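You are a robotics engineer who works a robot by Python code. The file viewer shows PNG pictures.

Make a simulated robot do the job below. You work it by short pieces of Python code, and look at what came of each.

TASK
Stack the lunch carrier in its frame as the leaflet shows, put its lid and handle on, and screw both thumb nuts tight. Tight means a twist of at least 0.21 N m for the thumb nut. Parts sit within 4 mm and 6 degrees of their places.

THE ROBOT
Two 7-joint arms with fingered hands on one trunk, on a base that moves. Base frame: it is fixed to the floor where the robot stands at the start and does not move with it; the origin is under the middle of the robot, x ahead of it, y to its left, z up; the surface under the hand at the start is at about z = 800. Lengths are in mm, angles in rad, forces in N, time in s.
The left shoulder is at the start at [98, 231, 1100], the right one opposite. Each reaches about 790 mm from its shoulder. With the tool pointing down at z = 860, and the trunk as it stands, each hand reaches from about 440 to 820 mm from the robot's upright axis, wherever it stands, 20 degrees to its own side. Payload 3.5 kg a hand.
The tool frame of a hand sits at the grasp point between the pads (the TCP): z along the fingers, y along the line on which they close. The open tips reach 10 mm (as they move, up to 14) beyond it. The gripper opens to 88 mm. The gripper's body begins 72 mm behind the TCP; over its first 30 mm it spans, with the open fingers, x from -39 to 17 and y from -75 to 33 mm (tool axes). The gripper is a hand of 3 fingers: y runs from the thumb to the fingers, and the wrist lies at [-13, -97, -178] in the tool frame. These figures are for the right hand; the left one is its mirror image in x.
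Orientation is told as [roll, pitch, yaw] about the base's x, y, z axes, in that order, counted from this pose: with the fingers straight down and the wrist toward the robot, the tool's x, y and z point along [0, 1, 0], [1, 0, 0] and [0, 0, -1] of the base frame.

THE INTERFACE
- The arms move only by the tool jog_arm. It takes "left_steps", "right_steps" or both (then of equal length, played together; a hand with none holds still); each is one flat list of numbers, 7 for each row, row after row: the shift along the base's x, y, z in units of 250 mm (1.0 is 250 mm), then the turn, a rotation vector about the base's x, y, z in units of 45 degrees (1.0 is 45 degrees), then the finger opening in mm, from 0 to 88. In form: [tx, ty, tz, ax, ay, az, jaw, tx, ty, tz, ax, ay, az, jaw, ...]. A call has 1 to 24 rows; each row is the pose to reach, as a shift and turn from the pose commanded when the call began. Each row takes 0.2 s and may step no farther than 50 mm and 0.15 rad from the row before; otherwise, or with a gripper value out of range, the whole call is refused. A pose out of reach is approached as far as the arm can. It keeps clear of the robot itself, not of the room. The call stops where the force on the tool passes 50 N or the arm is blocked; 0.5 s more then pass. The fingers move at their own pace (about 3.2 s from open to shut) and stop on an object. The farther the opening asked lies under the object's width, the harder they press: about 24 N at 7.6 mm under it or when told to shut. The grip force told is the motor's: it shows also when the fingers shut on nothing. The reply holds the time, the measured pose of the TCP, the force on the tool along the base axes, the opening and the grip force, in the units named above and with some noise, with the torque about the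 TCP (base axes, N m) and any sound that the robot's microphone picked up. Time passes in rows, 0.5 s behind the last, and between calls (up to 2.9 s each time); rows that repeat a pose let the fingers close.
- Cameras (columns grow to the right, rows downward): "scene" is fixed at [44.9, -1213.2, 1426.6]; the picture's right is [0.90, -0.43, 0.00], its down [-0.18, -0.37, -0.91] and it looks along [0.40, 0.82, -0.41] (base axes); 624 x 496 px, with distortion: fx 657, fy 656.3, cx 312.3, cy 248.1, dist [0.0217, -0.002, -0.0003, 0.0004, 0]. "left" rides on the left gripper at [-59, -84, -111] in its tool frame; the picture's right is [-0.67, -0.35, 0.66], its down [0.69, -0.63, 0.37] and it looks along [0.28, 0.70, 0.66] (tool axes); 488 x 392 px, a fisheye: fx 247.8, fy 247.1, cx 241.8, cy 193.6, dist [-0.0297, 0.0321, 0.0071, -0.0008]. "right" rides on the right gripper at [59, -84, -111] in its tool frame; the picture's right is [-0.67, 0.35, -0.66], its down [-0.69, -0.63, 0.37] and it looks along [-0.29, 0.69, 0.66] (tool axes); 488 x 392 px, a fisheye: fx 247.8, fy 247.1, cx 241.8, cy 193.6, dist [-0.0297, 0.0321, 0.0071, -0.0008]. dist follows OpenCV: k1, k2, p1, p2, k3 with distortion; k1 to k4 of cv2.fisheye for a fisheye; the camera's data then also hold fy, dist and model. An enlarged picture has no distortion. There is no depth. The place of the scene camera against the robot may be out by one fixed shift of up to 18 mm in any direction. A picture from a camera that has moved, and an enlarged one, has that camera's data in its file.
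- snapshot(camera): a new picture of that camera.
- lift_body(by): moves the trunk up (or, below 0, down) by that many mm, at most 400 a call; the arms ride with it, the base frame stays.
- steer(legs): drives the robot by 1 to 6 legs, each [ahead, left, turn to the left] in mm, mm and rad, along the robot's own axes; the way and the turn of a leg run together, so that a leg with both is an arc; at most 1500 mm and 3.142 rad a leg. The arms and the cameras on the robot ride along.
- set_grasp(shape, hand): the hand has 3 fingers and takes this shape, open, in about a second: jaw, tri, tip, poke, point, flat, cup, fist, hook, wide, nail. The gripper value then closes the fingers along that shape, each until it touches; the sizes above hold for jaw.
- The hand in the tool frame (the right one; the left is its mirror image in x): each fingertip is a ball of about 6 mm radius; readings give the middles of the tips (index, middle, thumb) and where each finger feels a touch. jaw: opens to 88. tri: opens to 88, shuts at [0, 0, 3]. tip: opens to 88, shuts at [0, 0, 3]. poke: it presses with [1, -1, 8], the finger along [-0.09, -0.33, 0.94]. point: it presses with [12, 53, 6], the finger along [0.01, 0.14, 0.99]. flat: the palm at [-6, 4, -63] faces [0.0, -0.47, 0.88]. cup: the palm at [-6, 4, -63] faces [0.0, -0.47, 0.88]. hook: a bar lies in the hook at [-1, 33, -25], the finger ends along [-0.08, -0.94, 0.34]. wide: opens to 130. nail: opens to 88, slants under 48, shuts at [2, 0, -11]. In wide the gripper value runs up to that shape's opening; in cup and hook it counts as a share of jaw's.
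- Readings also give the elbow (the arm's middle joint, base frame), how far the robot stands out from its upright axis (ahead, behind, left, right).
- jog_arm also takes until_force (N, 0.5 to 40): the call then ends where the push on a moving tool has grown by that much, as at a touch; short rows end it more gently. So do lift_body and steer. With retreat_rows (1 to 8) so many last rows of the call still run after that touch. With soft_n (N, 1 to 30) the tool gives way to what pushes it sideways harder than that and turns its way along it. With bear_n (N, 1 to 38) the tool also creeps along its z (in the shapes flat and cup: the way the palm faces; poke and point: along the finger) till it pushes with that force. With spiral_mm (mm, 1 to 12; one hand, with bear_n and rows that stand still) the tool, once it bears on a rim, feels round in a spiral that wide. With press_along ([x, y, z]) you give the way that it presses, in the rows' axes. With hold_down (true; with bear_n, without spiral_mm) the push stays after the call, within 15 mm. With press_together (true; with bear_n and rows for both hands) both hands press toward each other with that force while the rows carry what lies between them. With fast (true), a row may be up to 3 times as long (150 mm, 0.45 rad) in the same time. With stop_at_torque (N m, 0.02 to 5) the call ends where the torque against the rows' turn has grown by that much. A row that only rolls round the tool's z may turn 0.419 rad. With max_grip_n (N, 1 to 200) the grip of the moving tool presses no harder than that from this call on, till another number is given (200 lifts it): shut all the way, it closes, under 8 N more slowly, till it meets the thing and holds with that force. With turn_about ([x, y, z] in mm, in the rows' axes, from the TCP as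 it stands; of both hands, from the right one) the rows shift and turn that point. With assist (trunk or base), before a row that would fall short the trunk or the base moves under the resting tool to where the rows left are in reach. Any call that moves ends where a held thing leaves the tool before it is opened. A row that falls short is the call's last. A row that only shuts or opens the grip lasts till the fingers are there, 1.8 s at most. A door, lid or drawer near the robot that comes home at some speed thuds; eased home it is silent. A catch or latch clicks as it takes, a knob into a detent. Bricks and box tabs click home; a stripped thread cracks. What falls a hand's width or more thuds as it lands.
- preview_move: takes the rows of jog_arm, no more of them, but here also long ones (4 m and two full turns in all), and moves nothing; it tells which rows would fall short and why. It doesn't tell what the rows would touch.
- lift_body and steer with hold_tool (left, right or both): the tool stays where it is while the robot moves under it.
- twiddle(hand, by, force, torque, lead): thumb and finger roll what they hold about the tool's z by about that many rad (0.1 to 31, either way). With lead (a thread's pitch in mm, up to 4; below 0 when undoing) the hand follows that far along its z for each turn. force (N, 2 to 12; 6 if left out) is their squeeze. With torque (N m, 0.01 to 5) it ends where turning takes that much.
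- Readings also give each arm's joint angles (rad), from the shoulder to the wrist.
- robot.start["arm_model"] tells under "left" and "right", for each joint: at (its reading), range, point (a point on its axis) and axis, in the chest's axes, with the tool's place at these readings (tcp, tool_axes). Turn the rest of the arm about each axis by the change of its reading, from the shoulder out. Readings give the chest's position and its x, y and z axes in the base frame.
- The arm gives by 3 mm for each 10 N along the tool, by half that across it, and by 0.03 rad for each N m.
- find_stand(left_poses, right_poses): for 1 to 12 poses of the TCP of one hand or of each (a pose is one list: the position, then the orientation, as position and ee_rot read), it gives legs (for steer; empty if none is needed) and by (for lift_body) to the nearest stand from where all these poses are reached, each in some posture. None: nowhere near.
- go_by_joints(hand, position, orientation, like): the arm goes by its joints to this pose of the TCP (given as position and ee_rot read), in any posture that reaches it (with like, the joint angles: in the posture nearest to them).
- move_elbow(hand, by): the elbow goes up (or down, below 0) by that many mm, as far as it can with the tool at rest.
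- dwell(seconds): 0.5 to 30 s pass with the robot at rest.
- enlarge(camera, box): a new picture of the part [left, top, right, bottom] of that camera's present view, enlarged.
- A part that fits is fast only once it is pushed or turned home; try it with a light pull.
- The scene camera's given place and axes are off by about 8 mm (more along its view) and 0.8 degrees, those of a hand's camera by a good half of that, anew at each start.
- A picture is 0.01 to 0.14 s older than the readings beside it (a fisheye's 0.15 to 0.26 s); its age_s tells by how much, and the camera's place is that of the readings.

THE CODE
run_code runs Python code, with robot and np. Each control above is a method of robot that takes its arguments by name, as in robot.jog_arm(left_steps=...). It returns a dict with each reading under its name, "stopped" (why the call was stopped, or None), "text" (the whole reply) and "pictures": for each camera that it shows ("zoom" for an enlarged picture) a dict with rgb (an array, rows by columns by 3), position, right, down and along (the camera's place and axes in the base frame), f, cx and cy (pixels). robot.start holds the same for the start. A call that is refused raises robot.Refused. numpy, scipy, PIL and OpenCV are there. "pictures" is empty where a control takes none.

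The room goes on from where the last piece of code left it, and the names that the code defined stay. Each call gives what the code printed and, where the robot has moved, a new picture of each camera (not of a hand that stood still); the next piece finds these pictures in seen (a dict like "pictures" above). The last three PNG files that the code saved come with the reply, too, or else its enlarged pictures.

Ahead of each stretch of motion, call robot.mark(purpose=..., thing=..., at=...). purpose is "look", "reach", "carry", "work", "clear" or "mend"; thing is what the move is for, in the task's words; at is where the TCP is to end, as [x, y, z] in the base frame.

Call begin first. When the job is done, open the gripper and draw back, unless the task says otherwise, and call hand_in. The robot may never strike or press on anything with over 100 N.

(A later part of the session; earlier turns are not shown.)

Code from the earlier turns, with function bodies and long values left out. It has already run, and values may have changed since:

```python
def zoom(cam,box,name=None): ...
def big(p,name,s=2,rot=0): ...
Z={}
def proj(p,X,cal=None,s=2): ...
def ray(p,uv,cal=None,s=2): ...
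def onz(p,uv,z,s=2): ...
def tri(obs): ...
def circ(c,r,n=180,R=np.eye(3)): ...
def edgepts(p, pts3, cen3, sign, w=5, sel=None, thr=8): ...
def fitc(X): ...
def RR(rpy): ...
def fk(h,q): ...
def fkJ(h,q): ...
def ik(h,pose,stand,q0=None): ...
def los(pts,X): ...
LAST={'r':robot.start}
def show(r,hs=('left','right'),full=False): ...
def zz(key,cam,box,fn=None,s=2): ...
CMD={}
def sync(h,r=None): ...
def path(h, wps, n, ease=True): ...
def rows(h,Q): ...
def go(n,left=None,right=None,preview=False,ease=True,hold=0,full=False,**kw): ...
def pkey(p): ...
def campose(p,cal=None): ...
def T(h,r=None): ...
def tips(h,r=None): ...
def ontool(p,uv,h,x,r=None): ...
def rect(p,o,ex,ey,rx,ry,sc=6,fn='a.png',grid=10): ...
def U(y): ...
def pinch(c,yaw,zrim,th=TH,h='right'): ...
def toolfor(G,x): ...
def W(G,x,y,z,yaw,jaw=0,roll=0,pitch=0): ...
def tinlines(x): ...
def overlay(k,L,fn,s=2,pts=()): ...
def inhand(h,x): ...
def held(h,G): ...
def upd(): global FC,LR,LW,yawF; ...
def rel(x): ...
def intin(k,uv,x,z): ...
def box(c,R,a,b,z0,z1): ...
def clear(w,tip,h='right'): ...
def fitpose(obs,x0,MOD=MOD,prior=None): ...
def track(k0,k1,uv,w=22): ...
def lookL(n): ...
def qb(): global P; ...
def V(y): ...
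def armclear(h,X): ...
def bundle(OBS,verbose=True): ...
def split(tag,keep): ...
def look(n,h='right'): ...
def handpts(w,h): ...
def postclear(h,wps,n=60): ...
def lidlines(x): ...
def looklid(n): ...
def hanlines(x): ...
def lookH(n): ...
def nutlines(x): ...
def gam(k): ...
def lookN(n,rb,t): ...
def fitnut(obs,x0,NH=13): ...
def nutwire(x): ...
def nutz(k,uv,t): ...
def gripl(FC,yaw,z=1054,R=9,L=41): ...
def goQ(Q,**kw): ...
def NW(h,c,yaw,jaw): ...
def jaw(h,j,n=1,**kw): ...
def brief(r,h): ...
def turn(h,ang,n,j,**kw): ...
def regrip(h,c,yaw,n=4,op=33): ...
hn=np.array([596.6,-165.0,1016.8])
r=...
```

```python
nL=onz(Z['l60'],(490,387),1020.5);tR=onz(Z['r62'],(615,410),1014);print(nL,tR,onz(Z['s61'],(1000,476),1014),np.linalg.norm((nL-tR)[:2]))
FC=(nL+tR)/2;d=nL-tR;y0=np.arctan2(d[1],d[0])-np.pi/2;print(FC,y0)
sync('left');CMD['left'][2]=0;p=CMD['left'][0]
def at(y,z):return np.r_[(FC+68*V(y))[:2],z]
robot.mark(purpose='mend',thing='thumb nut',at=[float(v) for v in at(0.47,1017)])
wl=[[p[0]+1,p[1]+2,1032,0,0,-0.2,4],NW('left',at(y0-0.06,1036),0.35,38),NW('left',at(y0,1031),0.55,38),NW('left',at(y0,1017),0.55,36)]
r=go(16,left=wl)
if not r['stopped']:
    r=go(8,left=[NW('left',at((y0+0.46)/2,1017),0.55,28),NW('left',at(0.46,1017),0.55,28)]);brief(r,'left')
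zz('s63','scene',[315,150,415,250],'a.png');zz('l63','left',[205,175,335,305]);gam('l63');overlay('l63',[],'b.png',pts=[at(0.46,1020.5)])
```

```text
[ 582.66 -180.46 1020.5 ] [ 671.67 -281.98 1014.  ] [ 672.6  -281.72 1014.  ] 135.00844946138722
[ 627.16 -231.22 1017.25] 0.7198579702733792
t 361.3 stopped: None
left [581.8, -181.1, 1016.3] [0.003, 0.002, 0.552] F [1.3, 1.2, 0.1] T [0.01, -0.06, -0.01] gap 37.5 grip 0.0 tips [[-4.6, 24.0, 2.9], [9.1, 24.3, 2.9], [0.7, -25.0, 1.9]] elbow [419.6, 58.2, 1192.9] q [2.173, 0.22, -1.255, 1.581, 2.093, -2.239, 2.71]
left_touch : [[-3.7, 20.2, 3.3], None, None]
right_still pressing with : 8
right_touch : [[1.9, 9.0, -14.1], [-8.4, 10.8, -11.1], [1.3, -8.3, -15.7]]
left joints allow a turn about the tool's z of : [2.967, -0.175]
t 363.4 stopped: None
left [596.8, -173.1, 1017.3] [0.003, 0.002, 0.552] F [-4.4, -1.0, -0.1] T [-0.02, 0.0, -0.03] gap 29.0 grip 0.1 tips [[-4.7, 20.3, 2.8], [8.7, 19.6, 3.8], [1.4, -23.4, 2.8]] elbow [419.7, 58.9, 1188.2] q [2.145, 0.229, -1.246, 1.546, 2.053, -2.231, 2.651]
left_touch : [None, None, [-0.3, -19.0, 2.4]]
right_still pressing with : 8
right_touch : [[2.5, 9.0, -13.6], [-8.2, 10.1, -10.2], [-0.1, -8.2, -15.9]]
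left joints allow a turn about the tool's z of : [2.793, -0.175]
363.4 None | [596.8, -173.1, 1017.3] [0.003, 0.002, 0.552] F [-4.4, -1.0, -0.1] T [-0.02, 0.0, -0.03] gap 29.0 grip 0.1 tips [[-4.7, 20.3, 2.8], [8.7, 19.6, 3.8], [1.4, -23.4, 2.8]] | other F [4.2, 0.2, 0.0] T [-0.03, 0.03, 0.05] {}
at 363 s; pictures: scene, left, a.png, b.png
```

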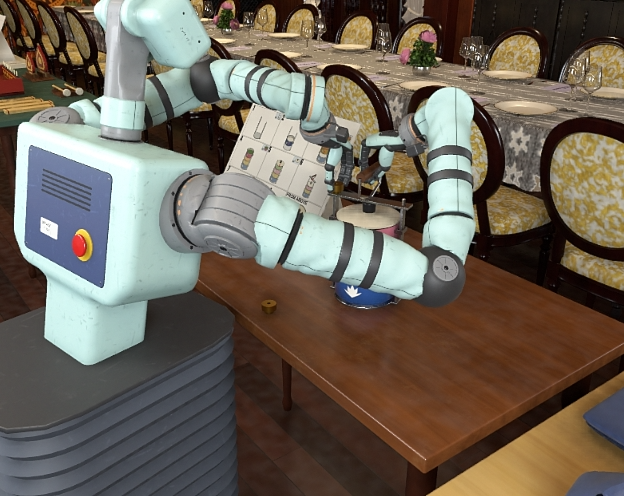

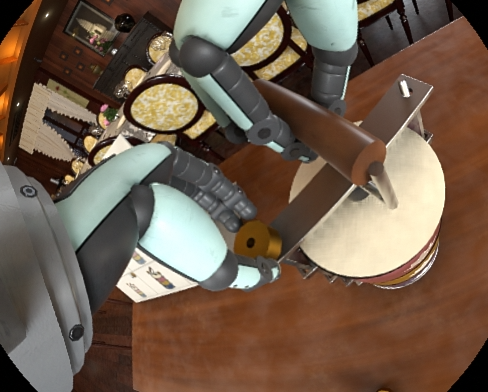

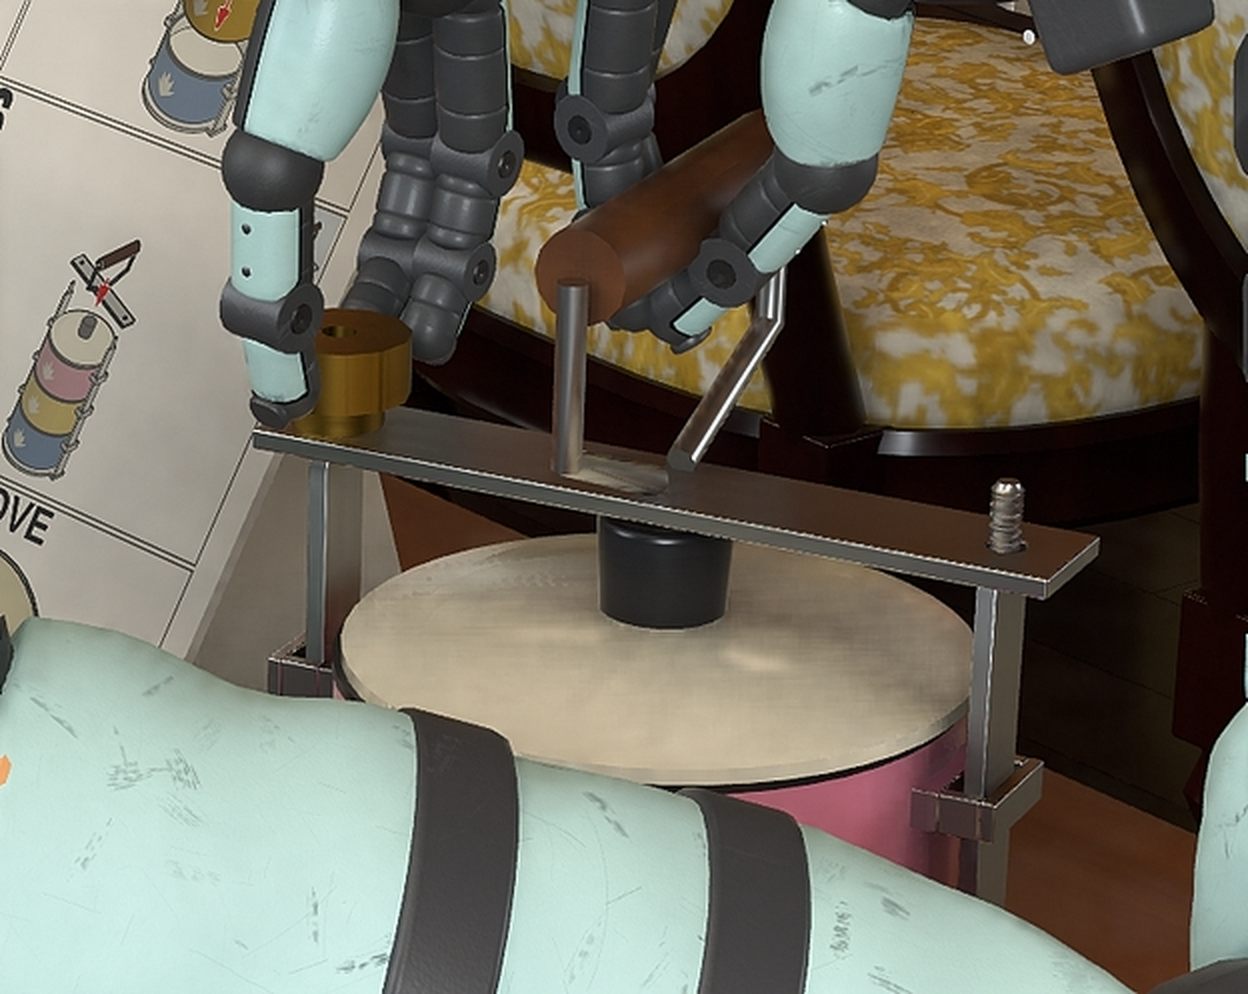

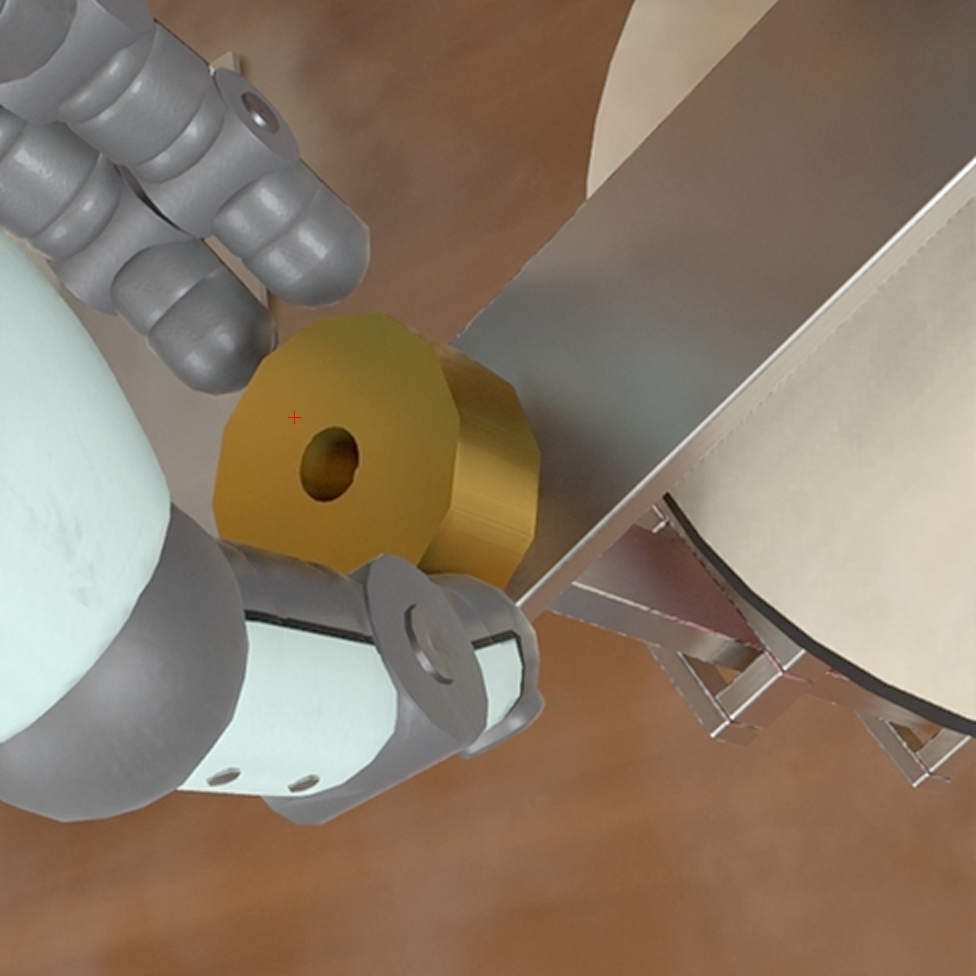

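```python
nL=onz(Z['l63'],(329,463),1020.5);tR=onz(Z['s63'],(1008,482),1014);print(nL,onz(Z['s63'],(340,331),1020.5),tR,np.linalg.norm((nL-tR)[:2]))
FC=(nL+tR)/2;d=nL-tR;y0=np.arctan2(d[1],d[0])-np.pi/2;print(FC,y0)
sync('right');CMD['right'][2]=0;p=CMD['right'][0];print(p)
gc=np.r_[FC[:2],1054.]
q0=np.r_[p,CMD['right'][1],32];CMD['right'][2]=32
wr=[[*(gc+[0,0,3]),0,-0.24,2.05,32],[*(gc+[0,0,26]-1.5*U(y0)),0,-0.12,2.14,26]]
Qr=np.vstack([q0,path('right',wr,6)]);qe=Qr[-1].copy();qe[6]=0;Qr=np.vstack([Qr,qe])
Ql=np.array([NW('left',np.r_[nL[:2],1017],0.55,35)]*len(Qr))
pv=robot.preview_move(left_steps=rows('left',Ql),right_steps=rows('right',Qr))['text'];print(pv)
if 'every row is in reach' in pv:
    robot.mark(purpose='mend',thing='handle',at=[float(v) for v in gc+[0,0,17]])
    r=goQ({'left':Ql,'right':Qr},max_grip_n=200)
    zz('s64','scene',[315,150,415,250],'a.png');zz('l64','left',[205,60,445,300]);gam('l64');overlay('l64',gripl(FC,y0),'b.png',pts=[nL,tR]);zz('r64','right',[140,130,300,290]);gam('r64');overlay('r64',gripl(FC,y0),'c.png')
```

```text
[ 592.2  -174.61 1020.5 ] [ 591.74 -176.48 1020.5 ] [ 672.22 -285.01 1014.  ] 136.35454587926702
[ 632.21 -229.81 1017.25] 0.6271936366807918
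[ 631.4 -226.5 1036.2]
right hand would fall short: row 6, 7, 8 (row 6: joint 5 at its end (1 is at the shoulder); short by 5.0 mm and 0.035 rad; another posture of the arm reaches the last pose; with assist the robot looks for a place from which the rows are in reach)
left fingertips at the last pose, as now bent (base frame): [[611.0, -170.0, 1014.0], [604.0, -158.0, 1014.0], [571.0, -187.0, 1013.0]]
right fingertips at the last pose, as now bent (base frame): [[627.0, -229.0, 1080.0], [638.0, -227.0, 1082.0], [633.0, -233.0, 1080.0]]
at 363 s; pictures: scene
```

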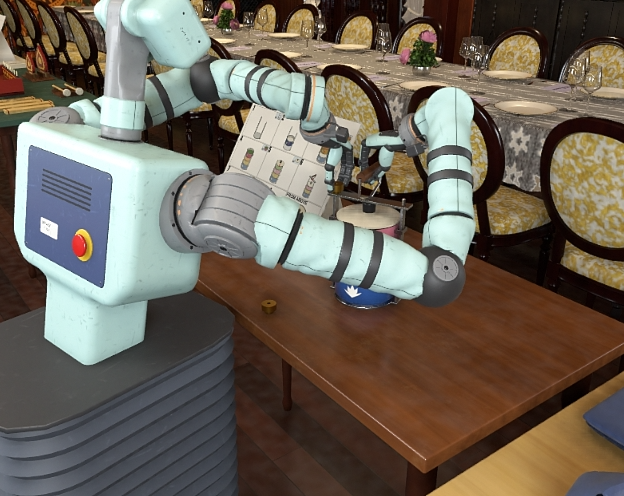

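```python
wr=[[*(gc+[0,0,3]),0,-0.22,2.03,32],[*(gc+[0,0,24]-1.5*U(y0)),0,-0.12,2.04,26]]
Qr=np.vstack([q0,path('right',wr,6)]);qe=Qr[-1].copy();qe[6]=0;Qr=np.vstack([Qr,qe])
pv=robot.preview_move(left_steps=rows('left',Ql),right_steps=rows('right',Qr))['text'];print(pv)
if 'every row is in reach' in pv:
    robot.mark(purpose='mend',thing='handle',at=[float(v) for v in gc+[0,0,17]])
    r=goQ({'left':Ql,'right':Qr},max_grip_n=200)
    zz('s64','scene',[315,150,415,250],'a.png');zz('l64','left',[205,60,445,300]);gam('l64');overlay('l64',gripl(FC,y0),'b.png',pts=[nL,tR]);zz('r64','right',[140,130,300,290]);gam('r64');overlay('r64',gripl(FC,y0),'c.png')
```

```text
every row is in reach
left fingertips at the last pose, as now bent (base frame): [[611.0, -170.0, 1014.0], [604.0, -158.0, 1014.0], [571.0, -187.0, 1013.0]]
right fingertips at the last pose, as now bent (base frame): [[627.0, -229.0, 1078.0], [639.0, -227.0, 1080.0], [633.0, -234.0, 1078.0]]
t 367.0 stopped: None
left [592.2, -175.7, 1016.3] [0.003, 0.002, 0.552] F [-0.2, 0.6, -0.3] T [0.01, 0.0, 0.03] gap 34.6 grip 0.1 tips [[-4.4, 23.1, 3.6], [8.5, 22.4, 3.3], [-0.8, -24.5, 1.7]] elbow [418.0, 60.1, 1189.9] q [2.155, 0.225, -1.253, 1.557, 2.065, -2.229, 2.669]
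right [629.2, -229.6, 1081.0] [0.0, -0.121, 2.037] F [0.5, 0.0, 1.2] T [-0.01, -0.02, 0.02] gap 0.2 grip 11.5 tips [[4.5, 3.0, 4.3], [-8.7, 2.0, 4.0], [0.5, -5.1, 3.3]] elbow [588.8, -513.0, 1049.0] q [1.178, 1.127, -0.154, 1.794, 2.829, -2.147, 0.182]
left joints allow a turn about the tool's z of : [2.793, -0.175]
right joints allow a turn about the tool's z of : [1.047, 0.0]
at 367 s; pictures: scene, right, left, a.png, b.png, c.png
```

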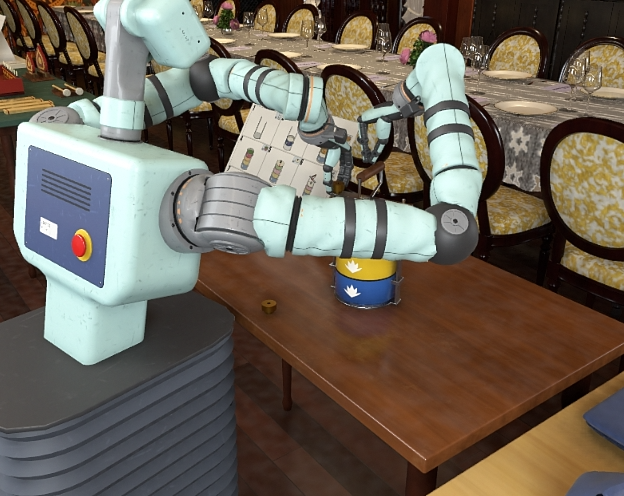

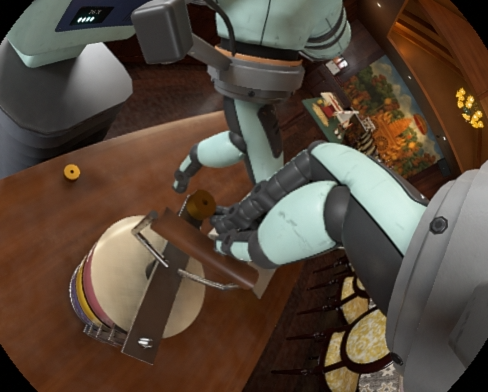

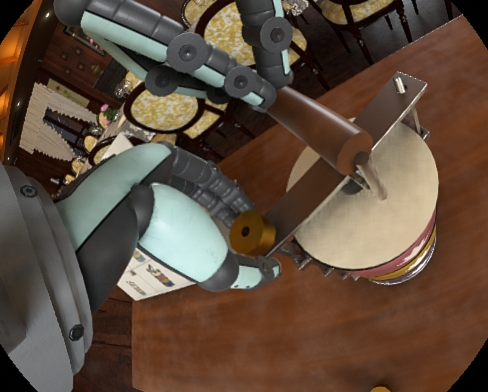

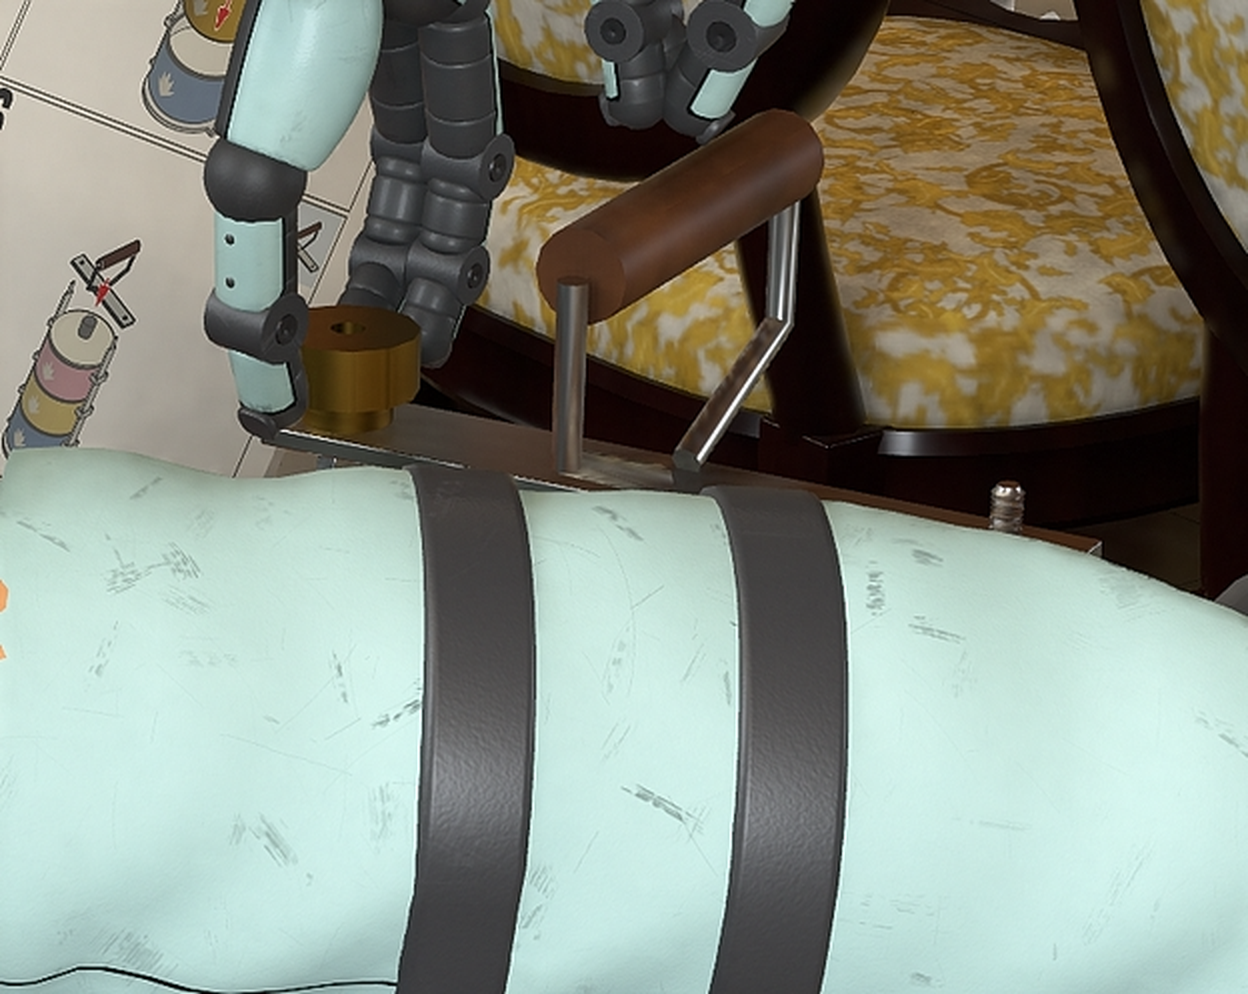

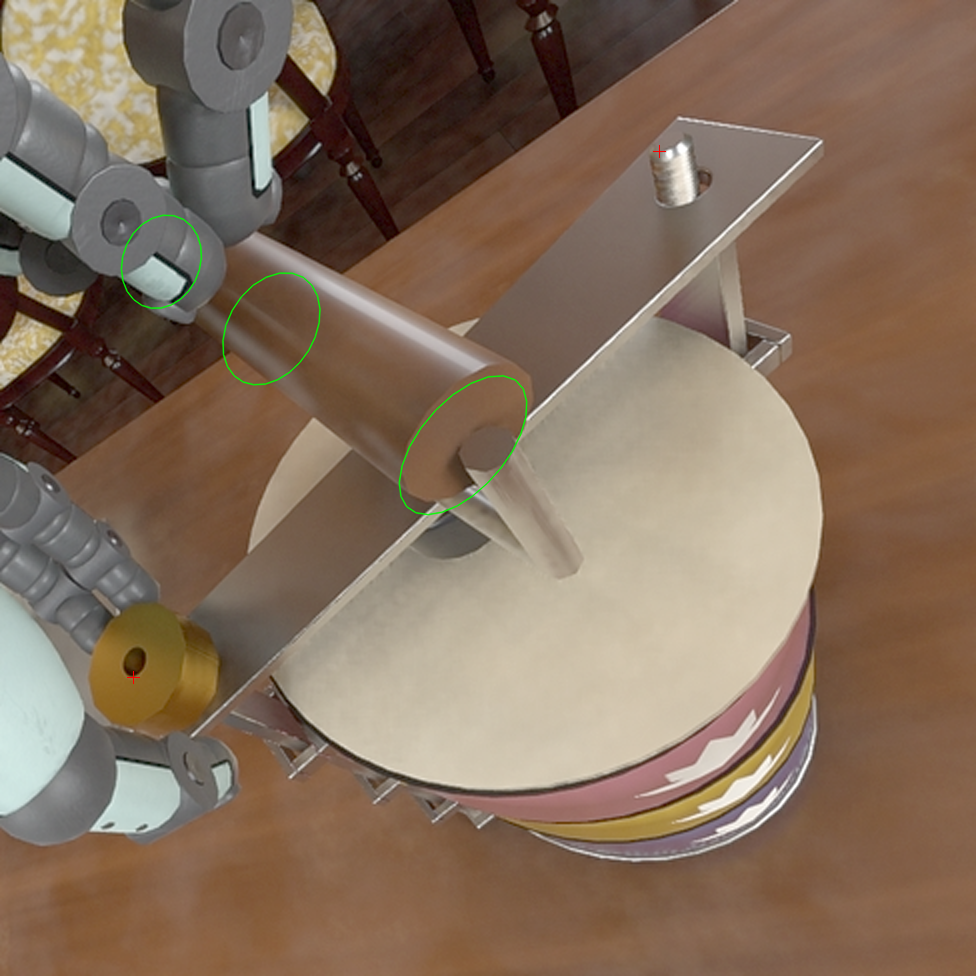

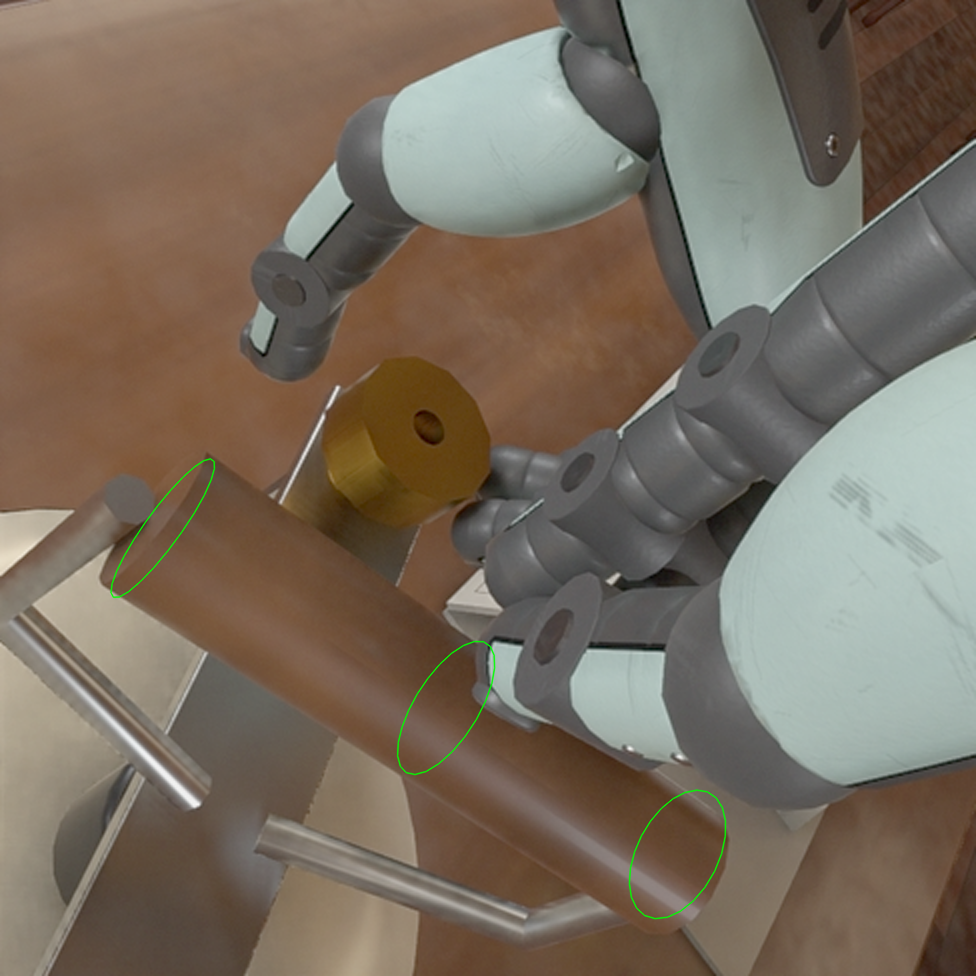

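```python
robot.mark(purpose='work',thing='handle',at=[float(v) for v in gc+[0,0,15]])
c=CMD['right'];tg=c[0]-2.1*V(y0)+[0,0,-8]
r=go(3,right=[[*tg,*c[1],5]],hold=1)
q=tips('right')-gc;print(np.c_[q@U(y0),q@V(y0),q[:,2]])
r=robot.jog_arm(right_steps=[0,0,0,0,0,0,5]*6,bear_n=20,press_along=[0,0,-1],hold_down=True);LAST['r']=r;brief(r,'right');sync('right');print(r.get('right_touch'),r.get('right_mean force'))
q=tips('right')-gc;print(np.c_[q@U(y0),q@V(y0),q[:,2]])
zz('s65','scene',[315,135,415,235],'a.png');zz('l65','left',[205,175,335,305]);gam('l65');overlay('l65',[],'b.png',pts=[nL]);zz('r65','right',[140,130,300,290]);gam('r65');overlay('r65',[],'c.png',pts=[nL])
```

```text
t 368.1 stopped: None
right [630.5, -233.2, 1072.8] [0.0, -0.121, 2.037] F [0.7, 0.3, 0.6] T [0.02, -0.04, 0.02] gap 4.2 grip 0.1 tips [[5.2, 8.1, 3.0], [-8.3, 9.0, 2.9], [-0.1, -8.8, 3.2]] elbow [587.5, -514.7, 1045.0] q [1.148, 1.127, -0.141, 1.803, 2.819, -2.143, 0.166]
right joints allow a turn about the tool's z of : [1.222, 0.0]
[[ -7.16   7.39  16.8 ]
 [  6.31   6.09  17.01]
 [ -4.61 -10.    14.56]]
369.8 None | [629.3, -233.1, 1064.9] [-0.004, -0.122, 2.04] F [-0.5, -1.6, 18.2] T [-0.03, -0.05, 0.06] gap 7.9 grip 5.0 tips [[3.9, 8.2, 3.2], [-8.1, 10.3, 4.3], [-0.5, -10.2, 1.8]] | other F [0.1, -0.1, 1.1] T [-0.02, 0.01, 0.02] {}
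[[3.4, 4.7, 5.8], [-11.7, 8.3, 8.9], [-0.6, -7.0, 4.7]] [0.93, -1.96, 14.84]
[[ -6.78   8.08   8.71]
 [  5.42   8.37   7.92]
 [ -5.34 -10.82   7.87]]
at 370 s; pictures: scene, right, a.png, b.png, c.png
```

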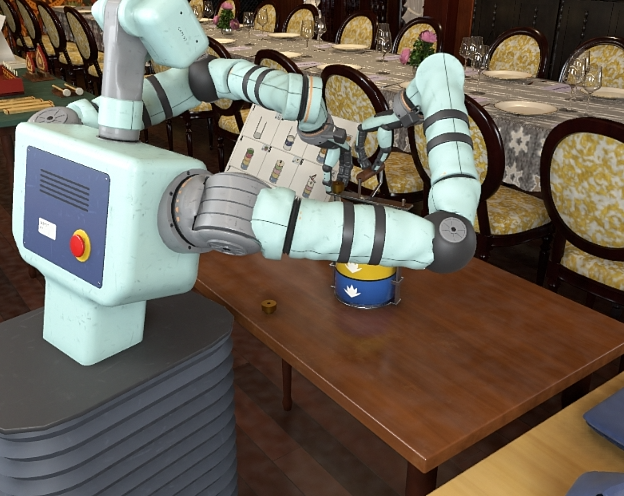

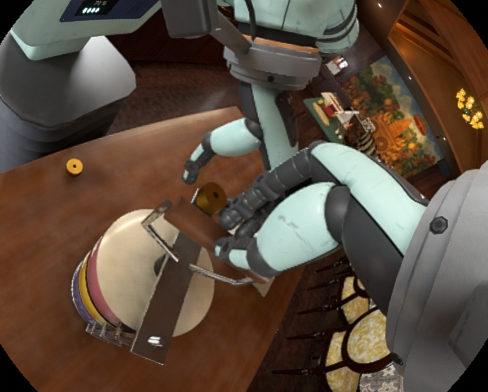

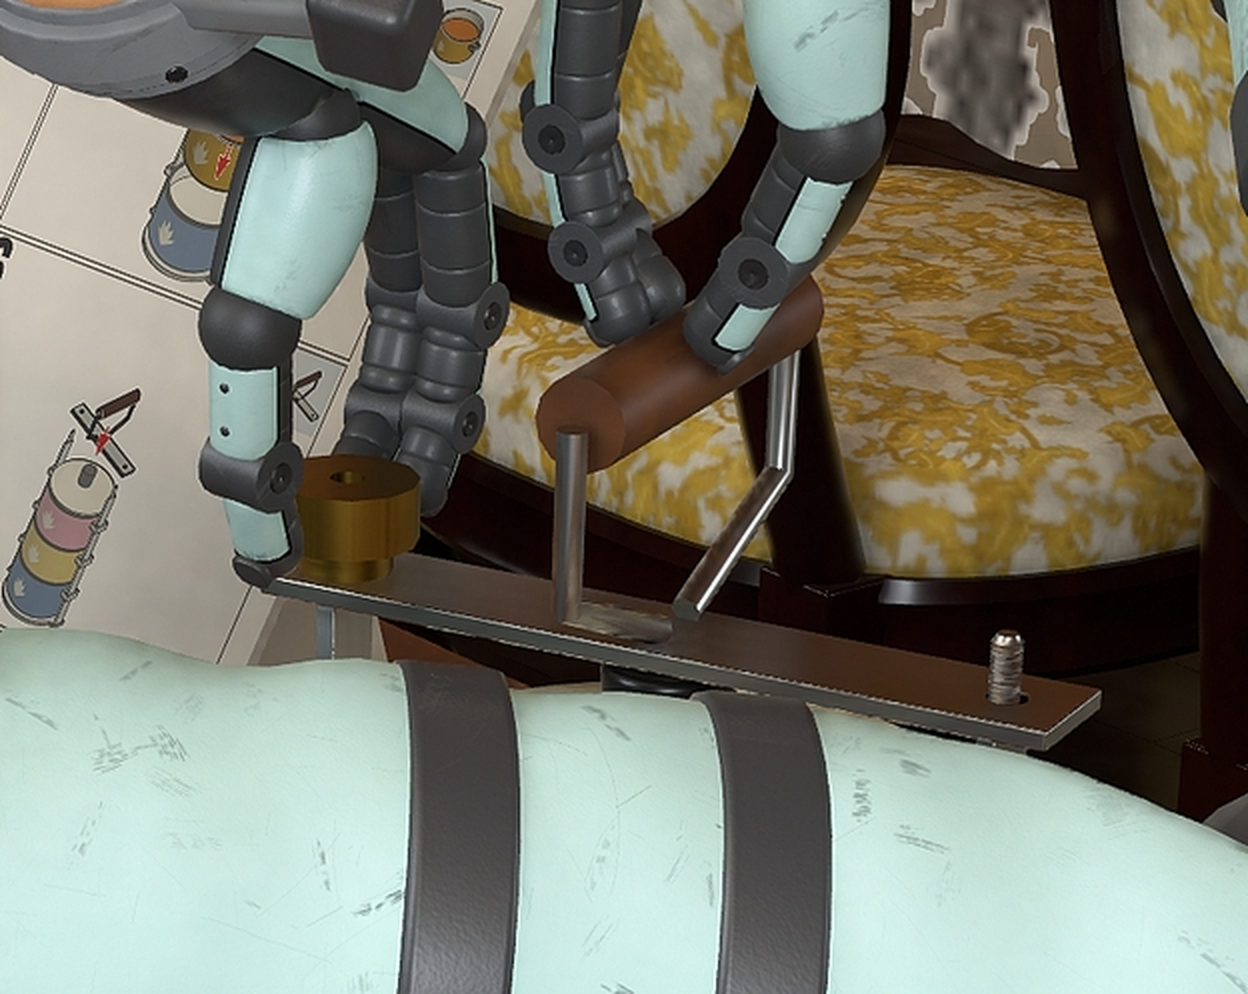

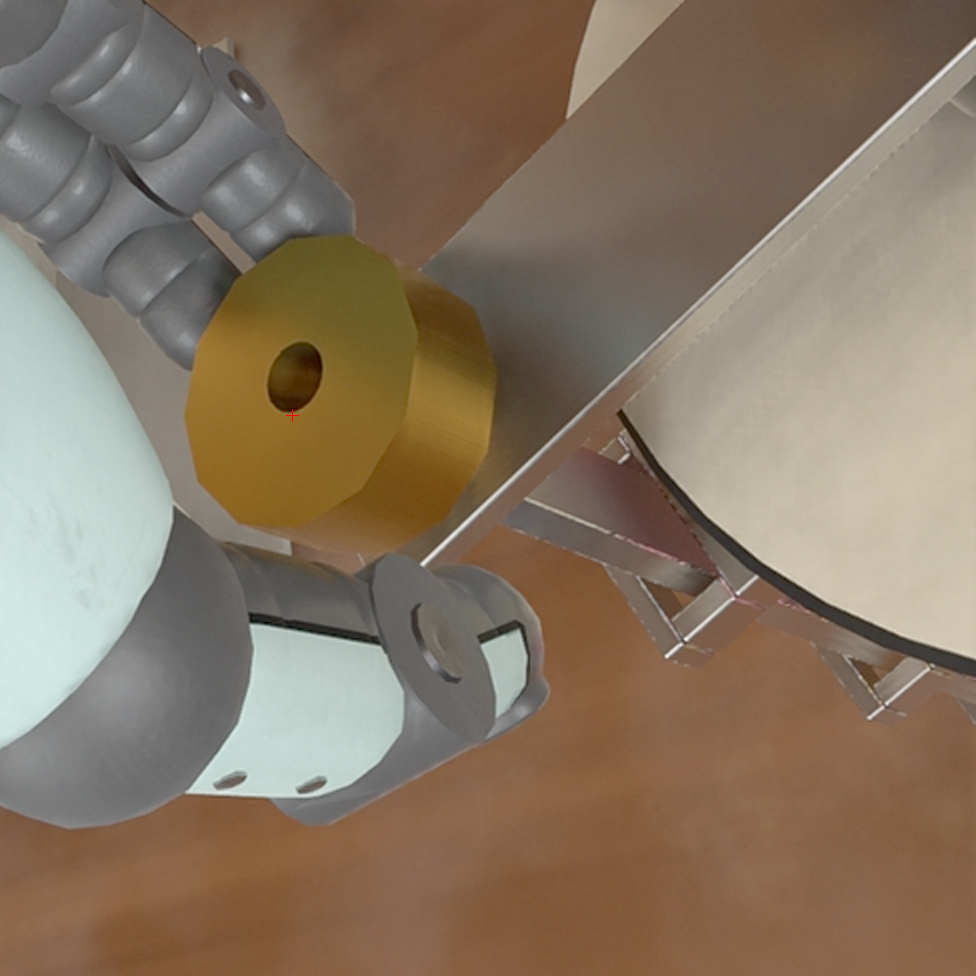

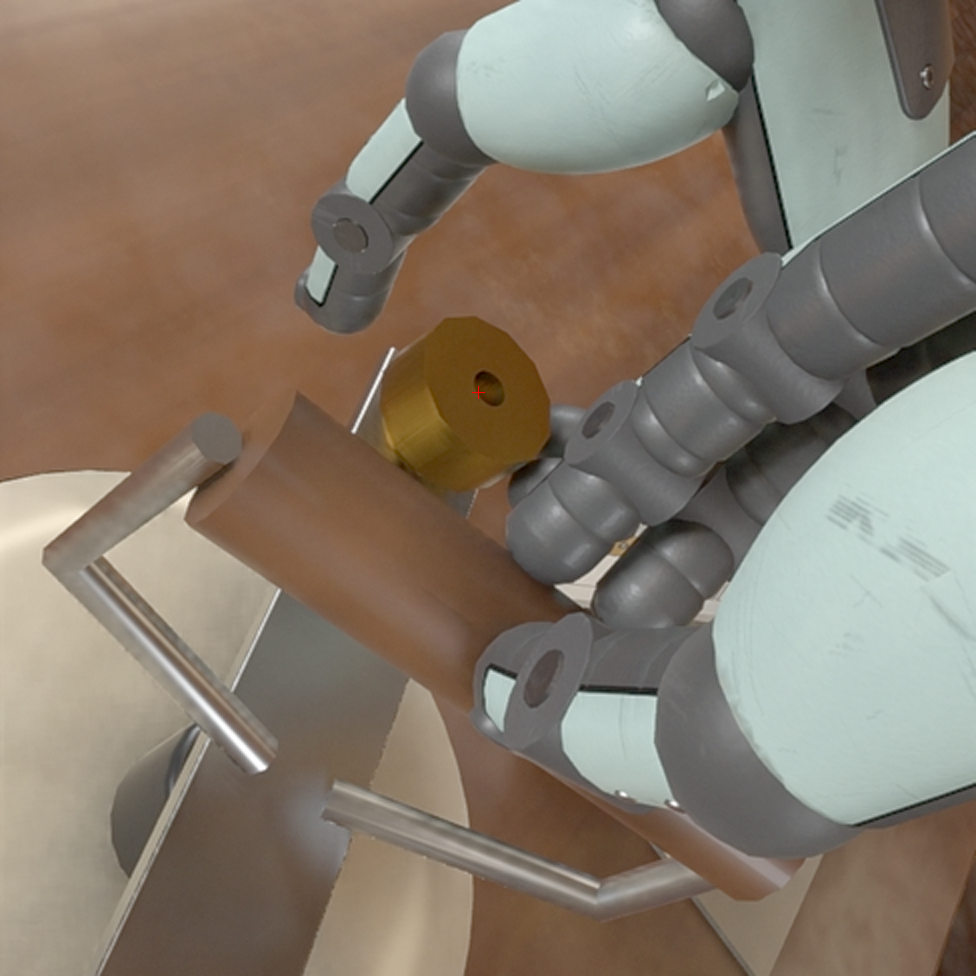

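```python
nL=onz(Z['l65'],(295,376),1020.5);print(nL)
def turn(h,ang,n,j,**kw):
    s=1.2 if h=='left' else -1.2
    c=CMD[h];yaw=c[1][2];cen=c[0]+s*V(yaw)
    Q=np.array([[*(cen-s*V(yaw+ang*i/n)),c[1][0],c[1][1],yaw+ang*i/n,j] for i in range(1,n+1)])
    r=robot.jog_arm(**{h+'_steps':rows(h,Q)},**kw);LAST['r']=r;CMD[h]=[Q[-1,:3].copy(),Q[-1,3:6].copy(),j]
    if r['stopped']:sync(h)
    brief(r,h);print('   touch',r.get(h+'_touch'));return r
robot.mark(purpose='work',thing='thumb nut',at=[float(nL[0]),float(nL[1]),1017.])
dd=np.array(NW('left',np.r_[nL[:2],1016.8],0.55,0)[:3])-r['left_position'];print(dd)
c=CMD['left'];Q=np.array([[*(c[0]+dd),*c[1],j] for j in(32,32,0)]);r=goQ({'left':Q})
r=turn('left',-0.5,6,0,stop_at_torque=0.27)
zz('s66','scene',[325,165,365,205],'a.png');zz('l66','left',[205,175,335,305]);gam('l66');overlay('l66',[],'b.png',pts=[nL]);zz('r66','right',[180,165,245,230]);gam('r66');overlay('r66',[],'c.png',pts=[nL])
```

```text
[ 595.8  -174.75 1020.5 ]
[5.22 0.43 0.2 ]
t 372.1 stopped: None
left [598.0, -175.2, 1015.7] [0.004, 0.0, 0.55] F [2.6, -0.9, 1.9] T [0.01, -0.03, -0.04] gap 18.8 grip 20.8 tips [[-4.1, 13.2, 3.2], [9.5, 14.5, 3.6], [-0.4, -18.0, 2.2]] elbow [418.4, 58.6, 1188.1] q [2.147, 0.216, -1.248, 1.525, 2.044, -2.225, 2.641]
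left_mean force : [1.31, 0.01, -0.05]
left_touch : [[-2.5, 10.6, 2.9], [8.9, 11.2, 4.4], [-0.1, -15.5, 1.9]]
right_mean force : [0.42, -2.76, 18.85]
right_still pressing with : 20
right_touch : [[5.6, 5.3, 6.1], [-11.8, 9.3, 9.0], [-1.8, -6.2, 4.4]]
left joints allow a turn about the tool's z of : [2.793, -0.175]
374.3 stopped in row 6 (left hand): the torque grew by the amount asked; the commanded pose is now the measured one | [596.5, -176.1, 1016.8] [0.004, -0.006, 0.13] F [0.8, -0.5, 0.4] T [0.04, -0.01, 0.23] gap 17.4 grip 24.0 tips [[-4.1, 13.2, 3.2], [10.0, 12.9, 2.9], [-4.5, -17.1, 2.7]] | other F [0.3, -2.8, 18.6] T [-0.01, -0.03, 0.04] {}
   touch [[-3.7, 9.6, 3.8], [8.5, 11.2, 3.2], [-3.8, -15.7, 2.0]]
at 374 s; pictures: scene, left, a.png, b.png, c.png
```

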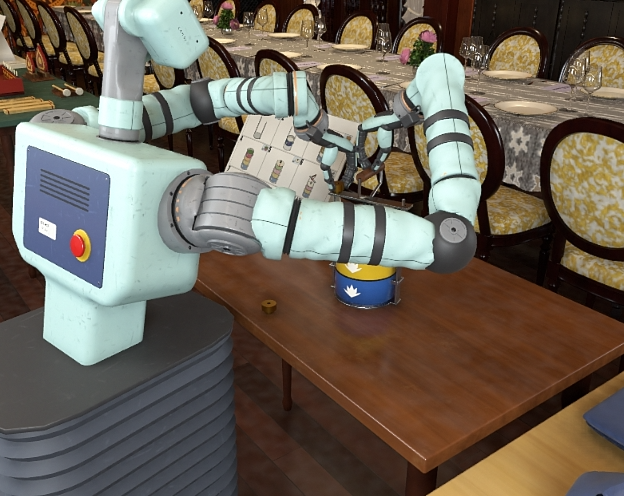

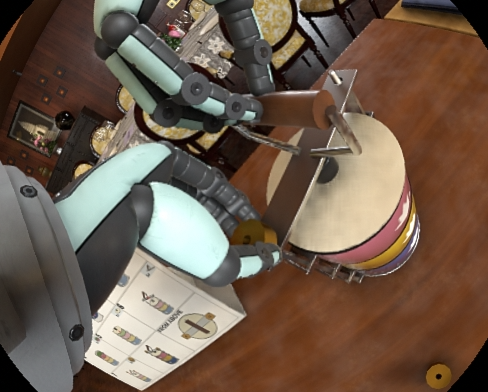

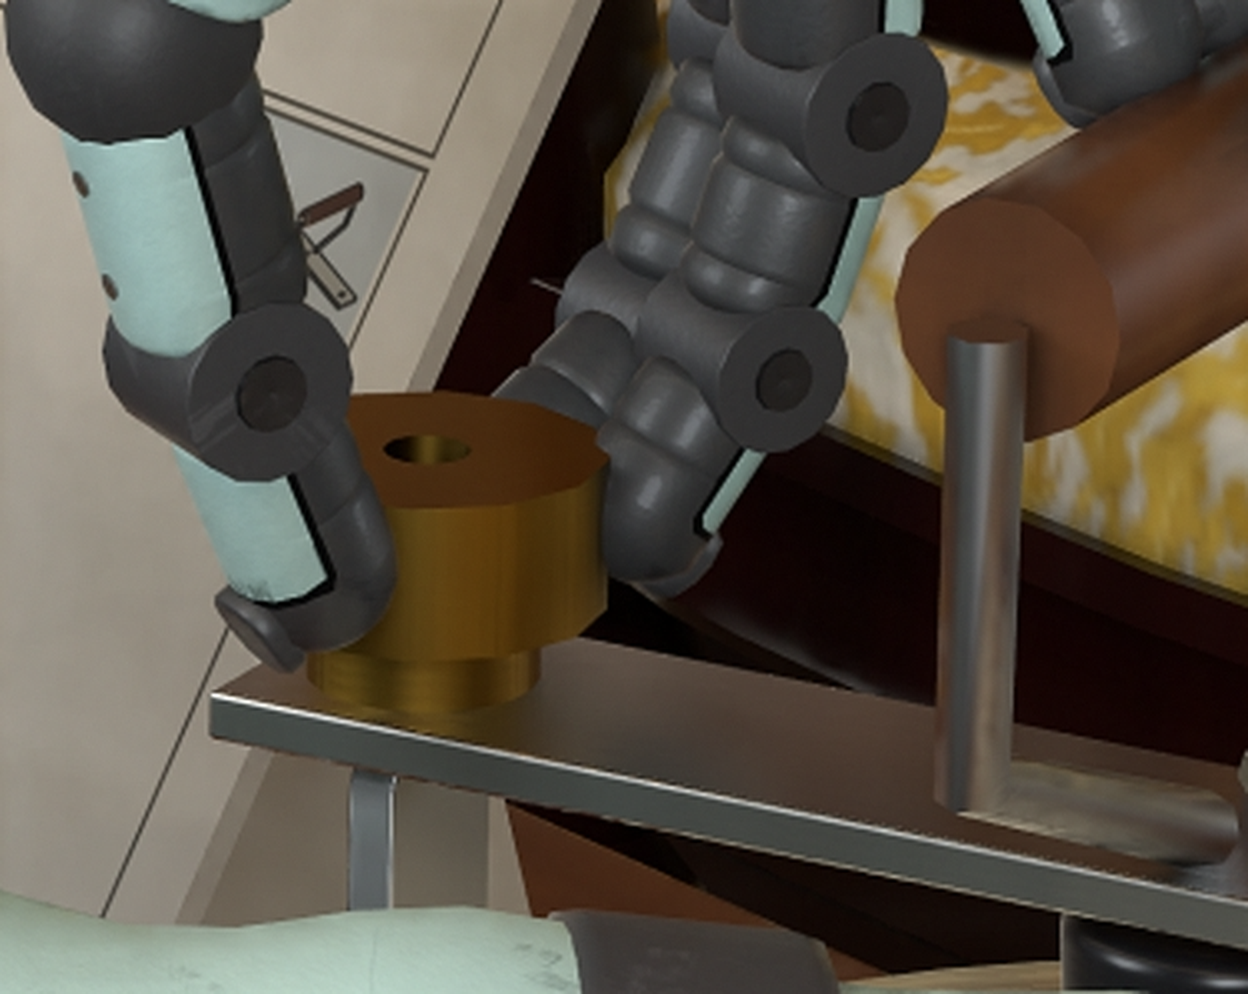

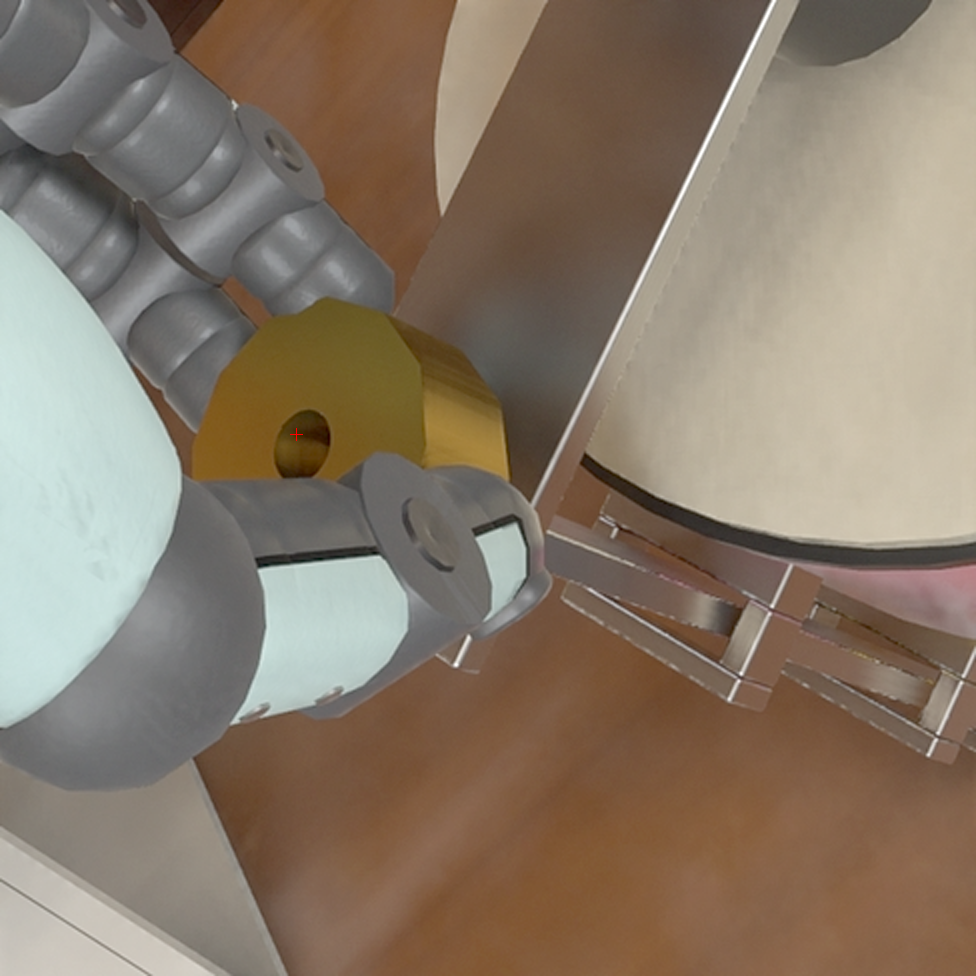

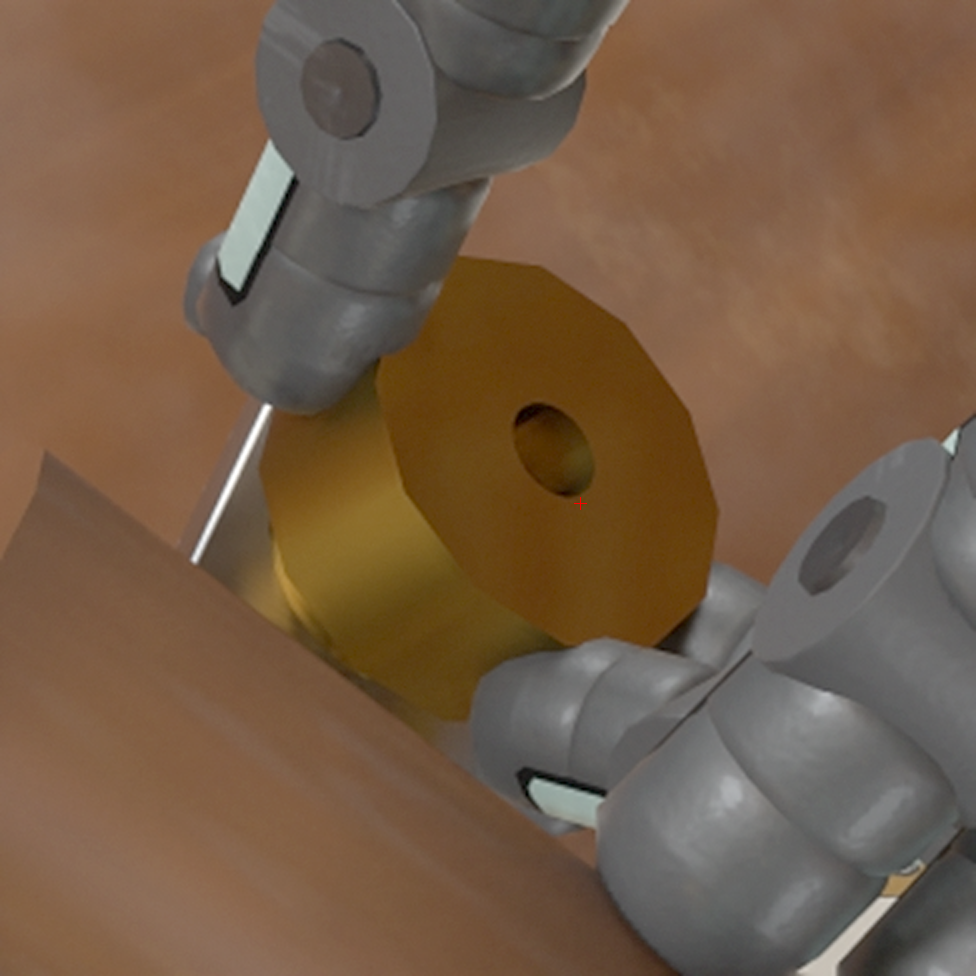

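```python
def avgT(h,n=12):
    A=[]
    for i in range(n):
        s=robot.snapshot(camera=h)
        if h+'_ft_torque' not in s: print(s['text']);return
        A.append([s['time_s'],*s[h+'_ft_force'],*s[h+'_ft_torque']])
    A=np.array(A);print(A[:,0],A[:,6],'mean',np.round(A.mean(0),3).tolist());return s
s=avgT('left',4)
```

```text
taken
at 374 s; pictures: none, as the robot has not moved
```

```python
r=turn('left',-0.14,3,0,stop_at_torque=0.1)
zz('l67','left',[205,175,335,305]);gam('l67');overlay('l67',[],'b.png',pts=[nL]);zz('r67','right',[180,165,245,230]);gam('r67');overlay('r67',[],'c.png',pts=[nL])
print(r['text'])
```

```text
375.4 None | [596.7, -176.0, 1016.6] [0.003, -0.011, -0.005] F [-1.0, -2.6, -0.3] T [-0.01, -0.01, 0.29] gap 17.7 grip 23.8 tips [[-4.8, 13.4, 3.7], [10.6, 12.5, 2.7], [1.9, -18.9, 2.3]] | other F [1.7, -1.3, 18.5] T [-0.04, -0.07, -0.02] {}
   touch [[-2.8, 10.2, 3.1], [8.9, 10.5, 2.9], [2.6, -16.7, 1.8]]
time_s: 375.4
left_position: [596.7, -176.0, 1016.6]
left_ee_rot: [0.003, -0.011, -0.005]
left_ft_force: [-1.0, -2.6, -0.3]
left_ft_torque: [-0.01, -0.01, 0.29]
left_finger_gap: 17.7
left_grasp_force: 23.8
left_shape: jaw
left_fingertips: [[-4.8, 13.4, 3.7], [10.6, 12.5, 2.7], [1.9, -18.9, 2.3]]
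left_touch: [[-2.8, 10.2, 3.1], [8.9, 10.5, 2.9], [2.6, -16.7, 1.8]]
left_joint angles: [1.878, 0.278, -1.012, 1.707, 1.717, -2.072, 1.997]
left_elbow: [425.4, 103.9, 1121.6]
right_position: [629.0, -233.2, 1064.9]
right_ee_rot: [-0.004, -0.122, 2.04]
right_ft_force: [1.7, -1.3, 18.5]
right_still pressing with: 20
right_ft_torque: [-0.04, -0.07, -0.02]
right_finger_gap: 7.2
right_grasp_force: 4.9
right_shape: wide
right_fingertips: [[4.7, 8.4, 2.5], [-9.2, 11.3, 3.7], [-0.9, -7.8, 2.3]]
right_touch: [[4.7, 5.2, 6.8], [-12.1, 8.7, 9.6], [-0.8, -6.2, 5.0]]
right_joint angles: [1.122, 1.119, -0.133, 1.812, 2.8, -2.133, 0.148]
right_elbow: [587.3, -516.5, 1039.2]
left joints allow a turn about the tool's z of: [2.269, -0.698]
trunk travel left (down, up): [-163.0, 291.0]
robot x, y, heading: [134.7, -210.4, 0.409]
stands out: [518.0, 254.0, 302.0, 543.0]
chest position: [170.2, -195.7, 1081.0]
chest axes: [[0.892, 0.3929, -0.2235], [-0.4028, 0.9153, 0.0015], [0.2051, 0.0887, 0.9747]]
at 375 s; pictures: scene, left, b.png, c.png
```

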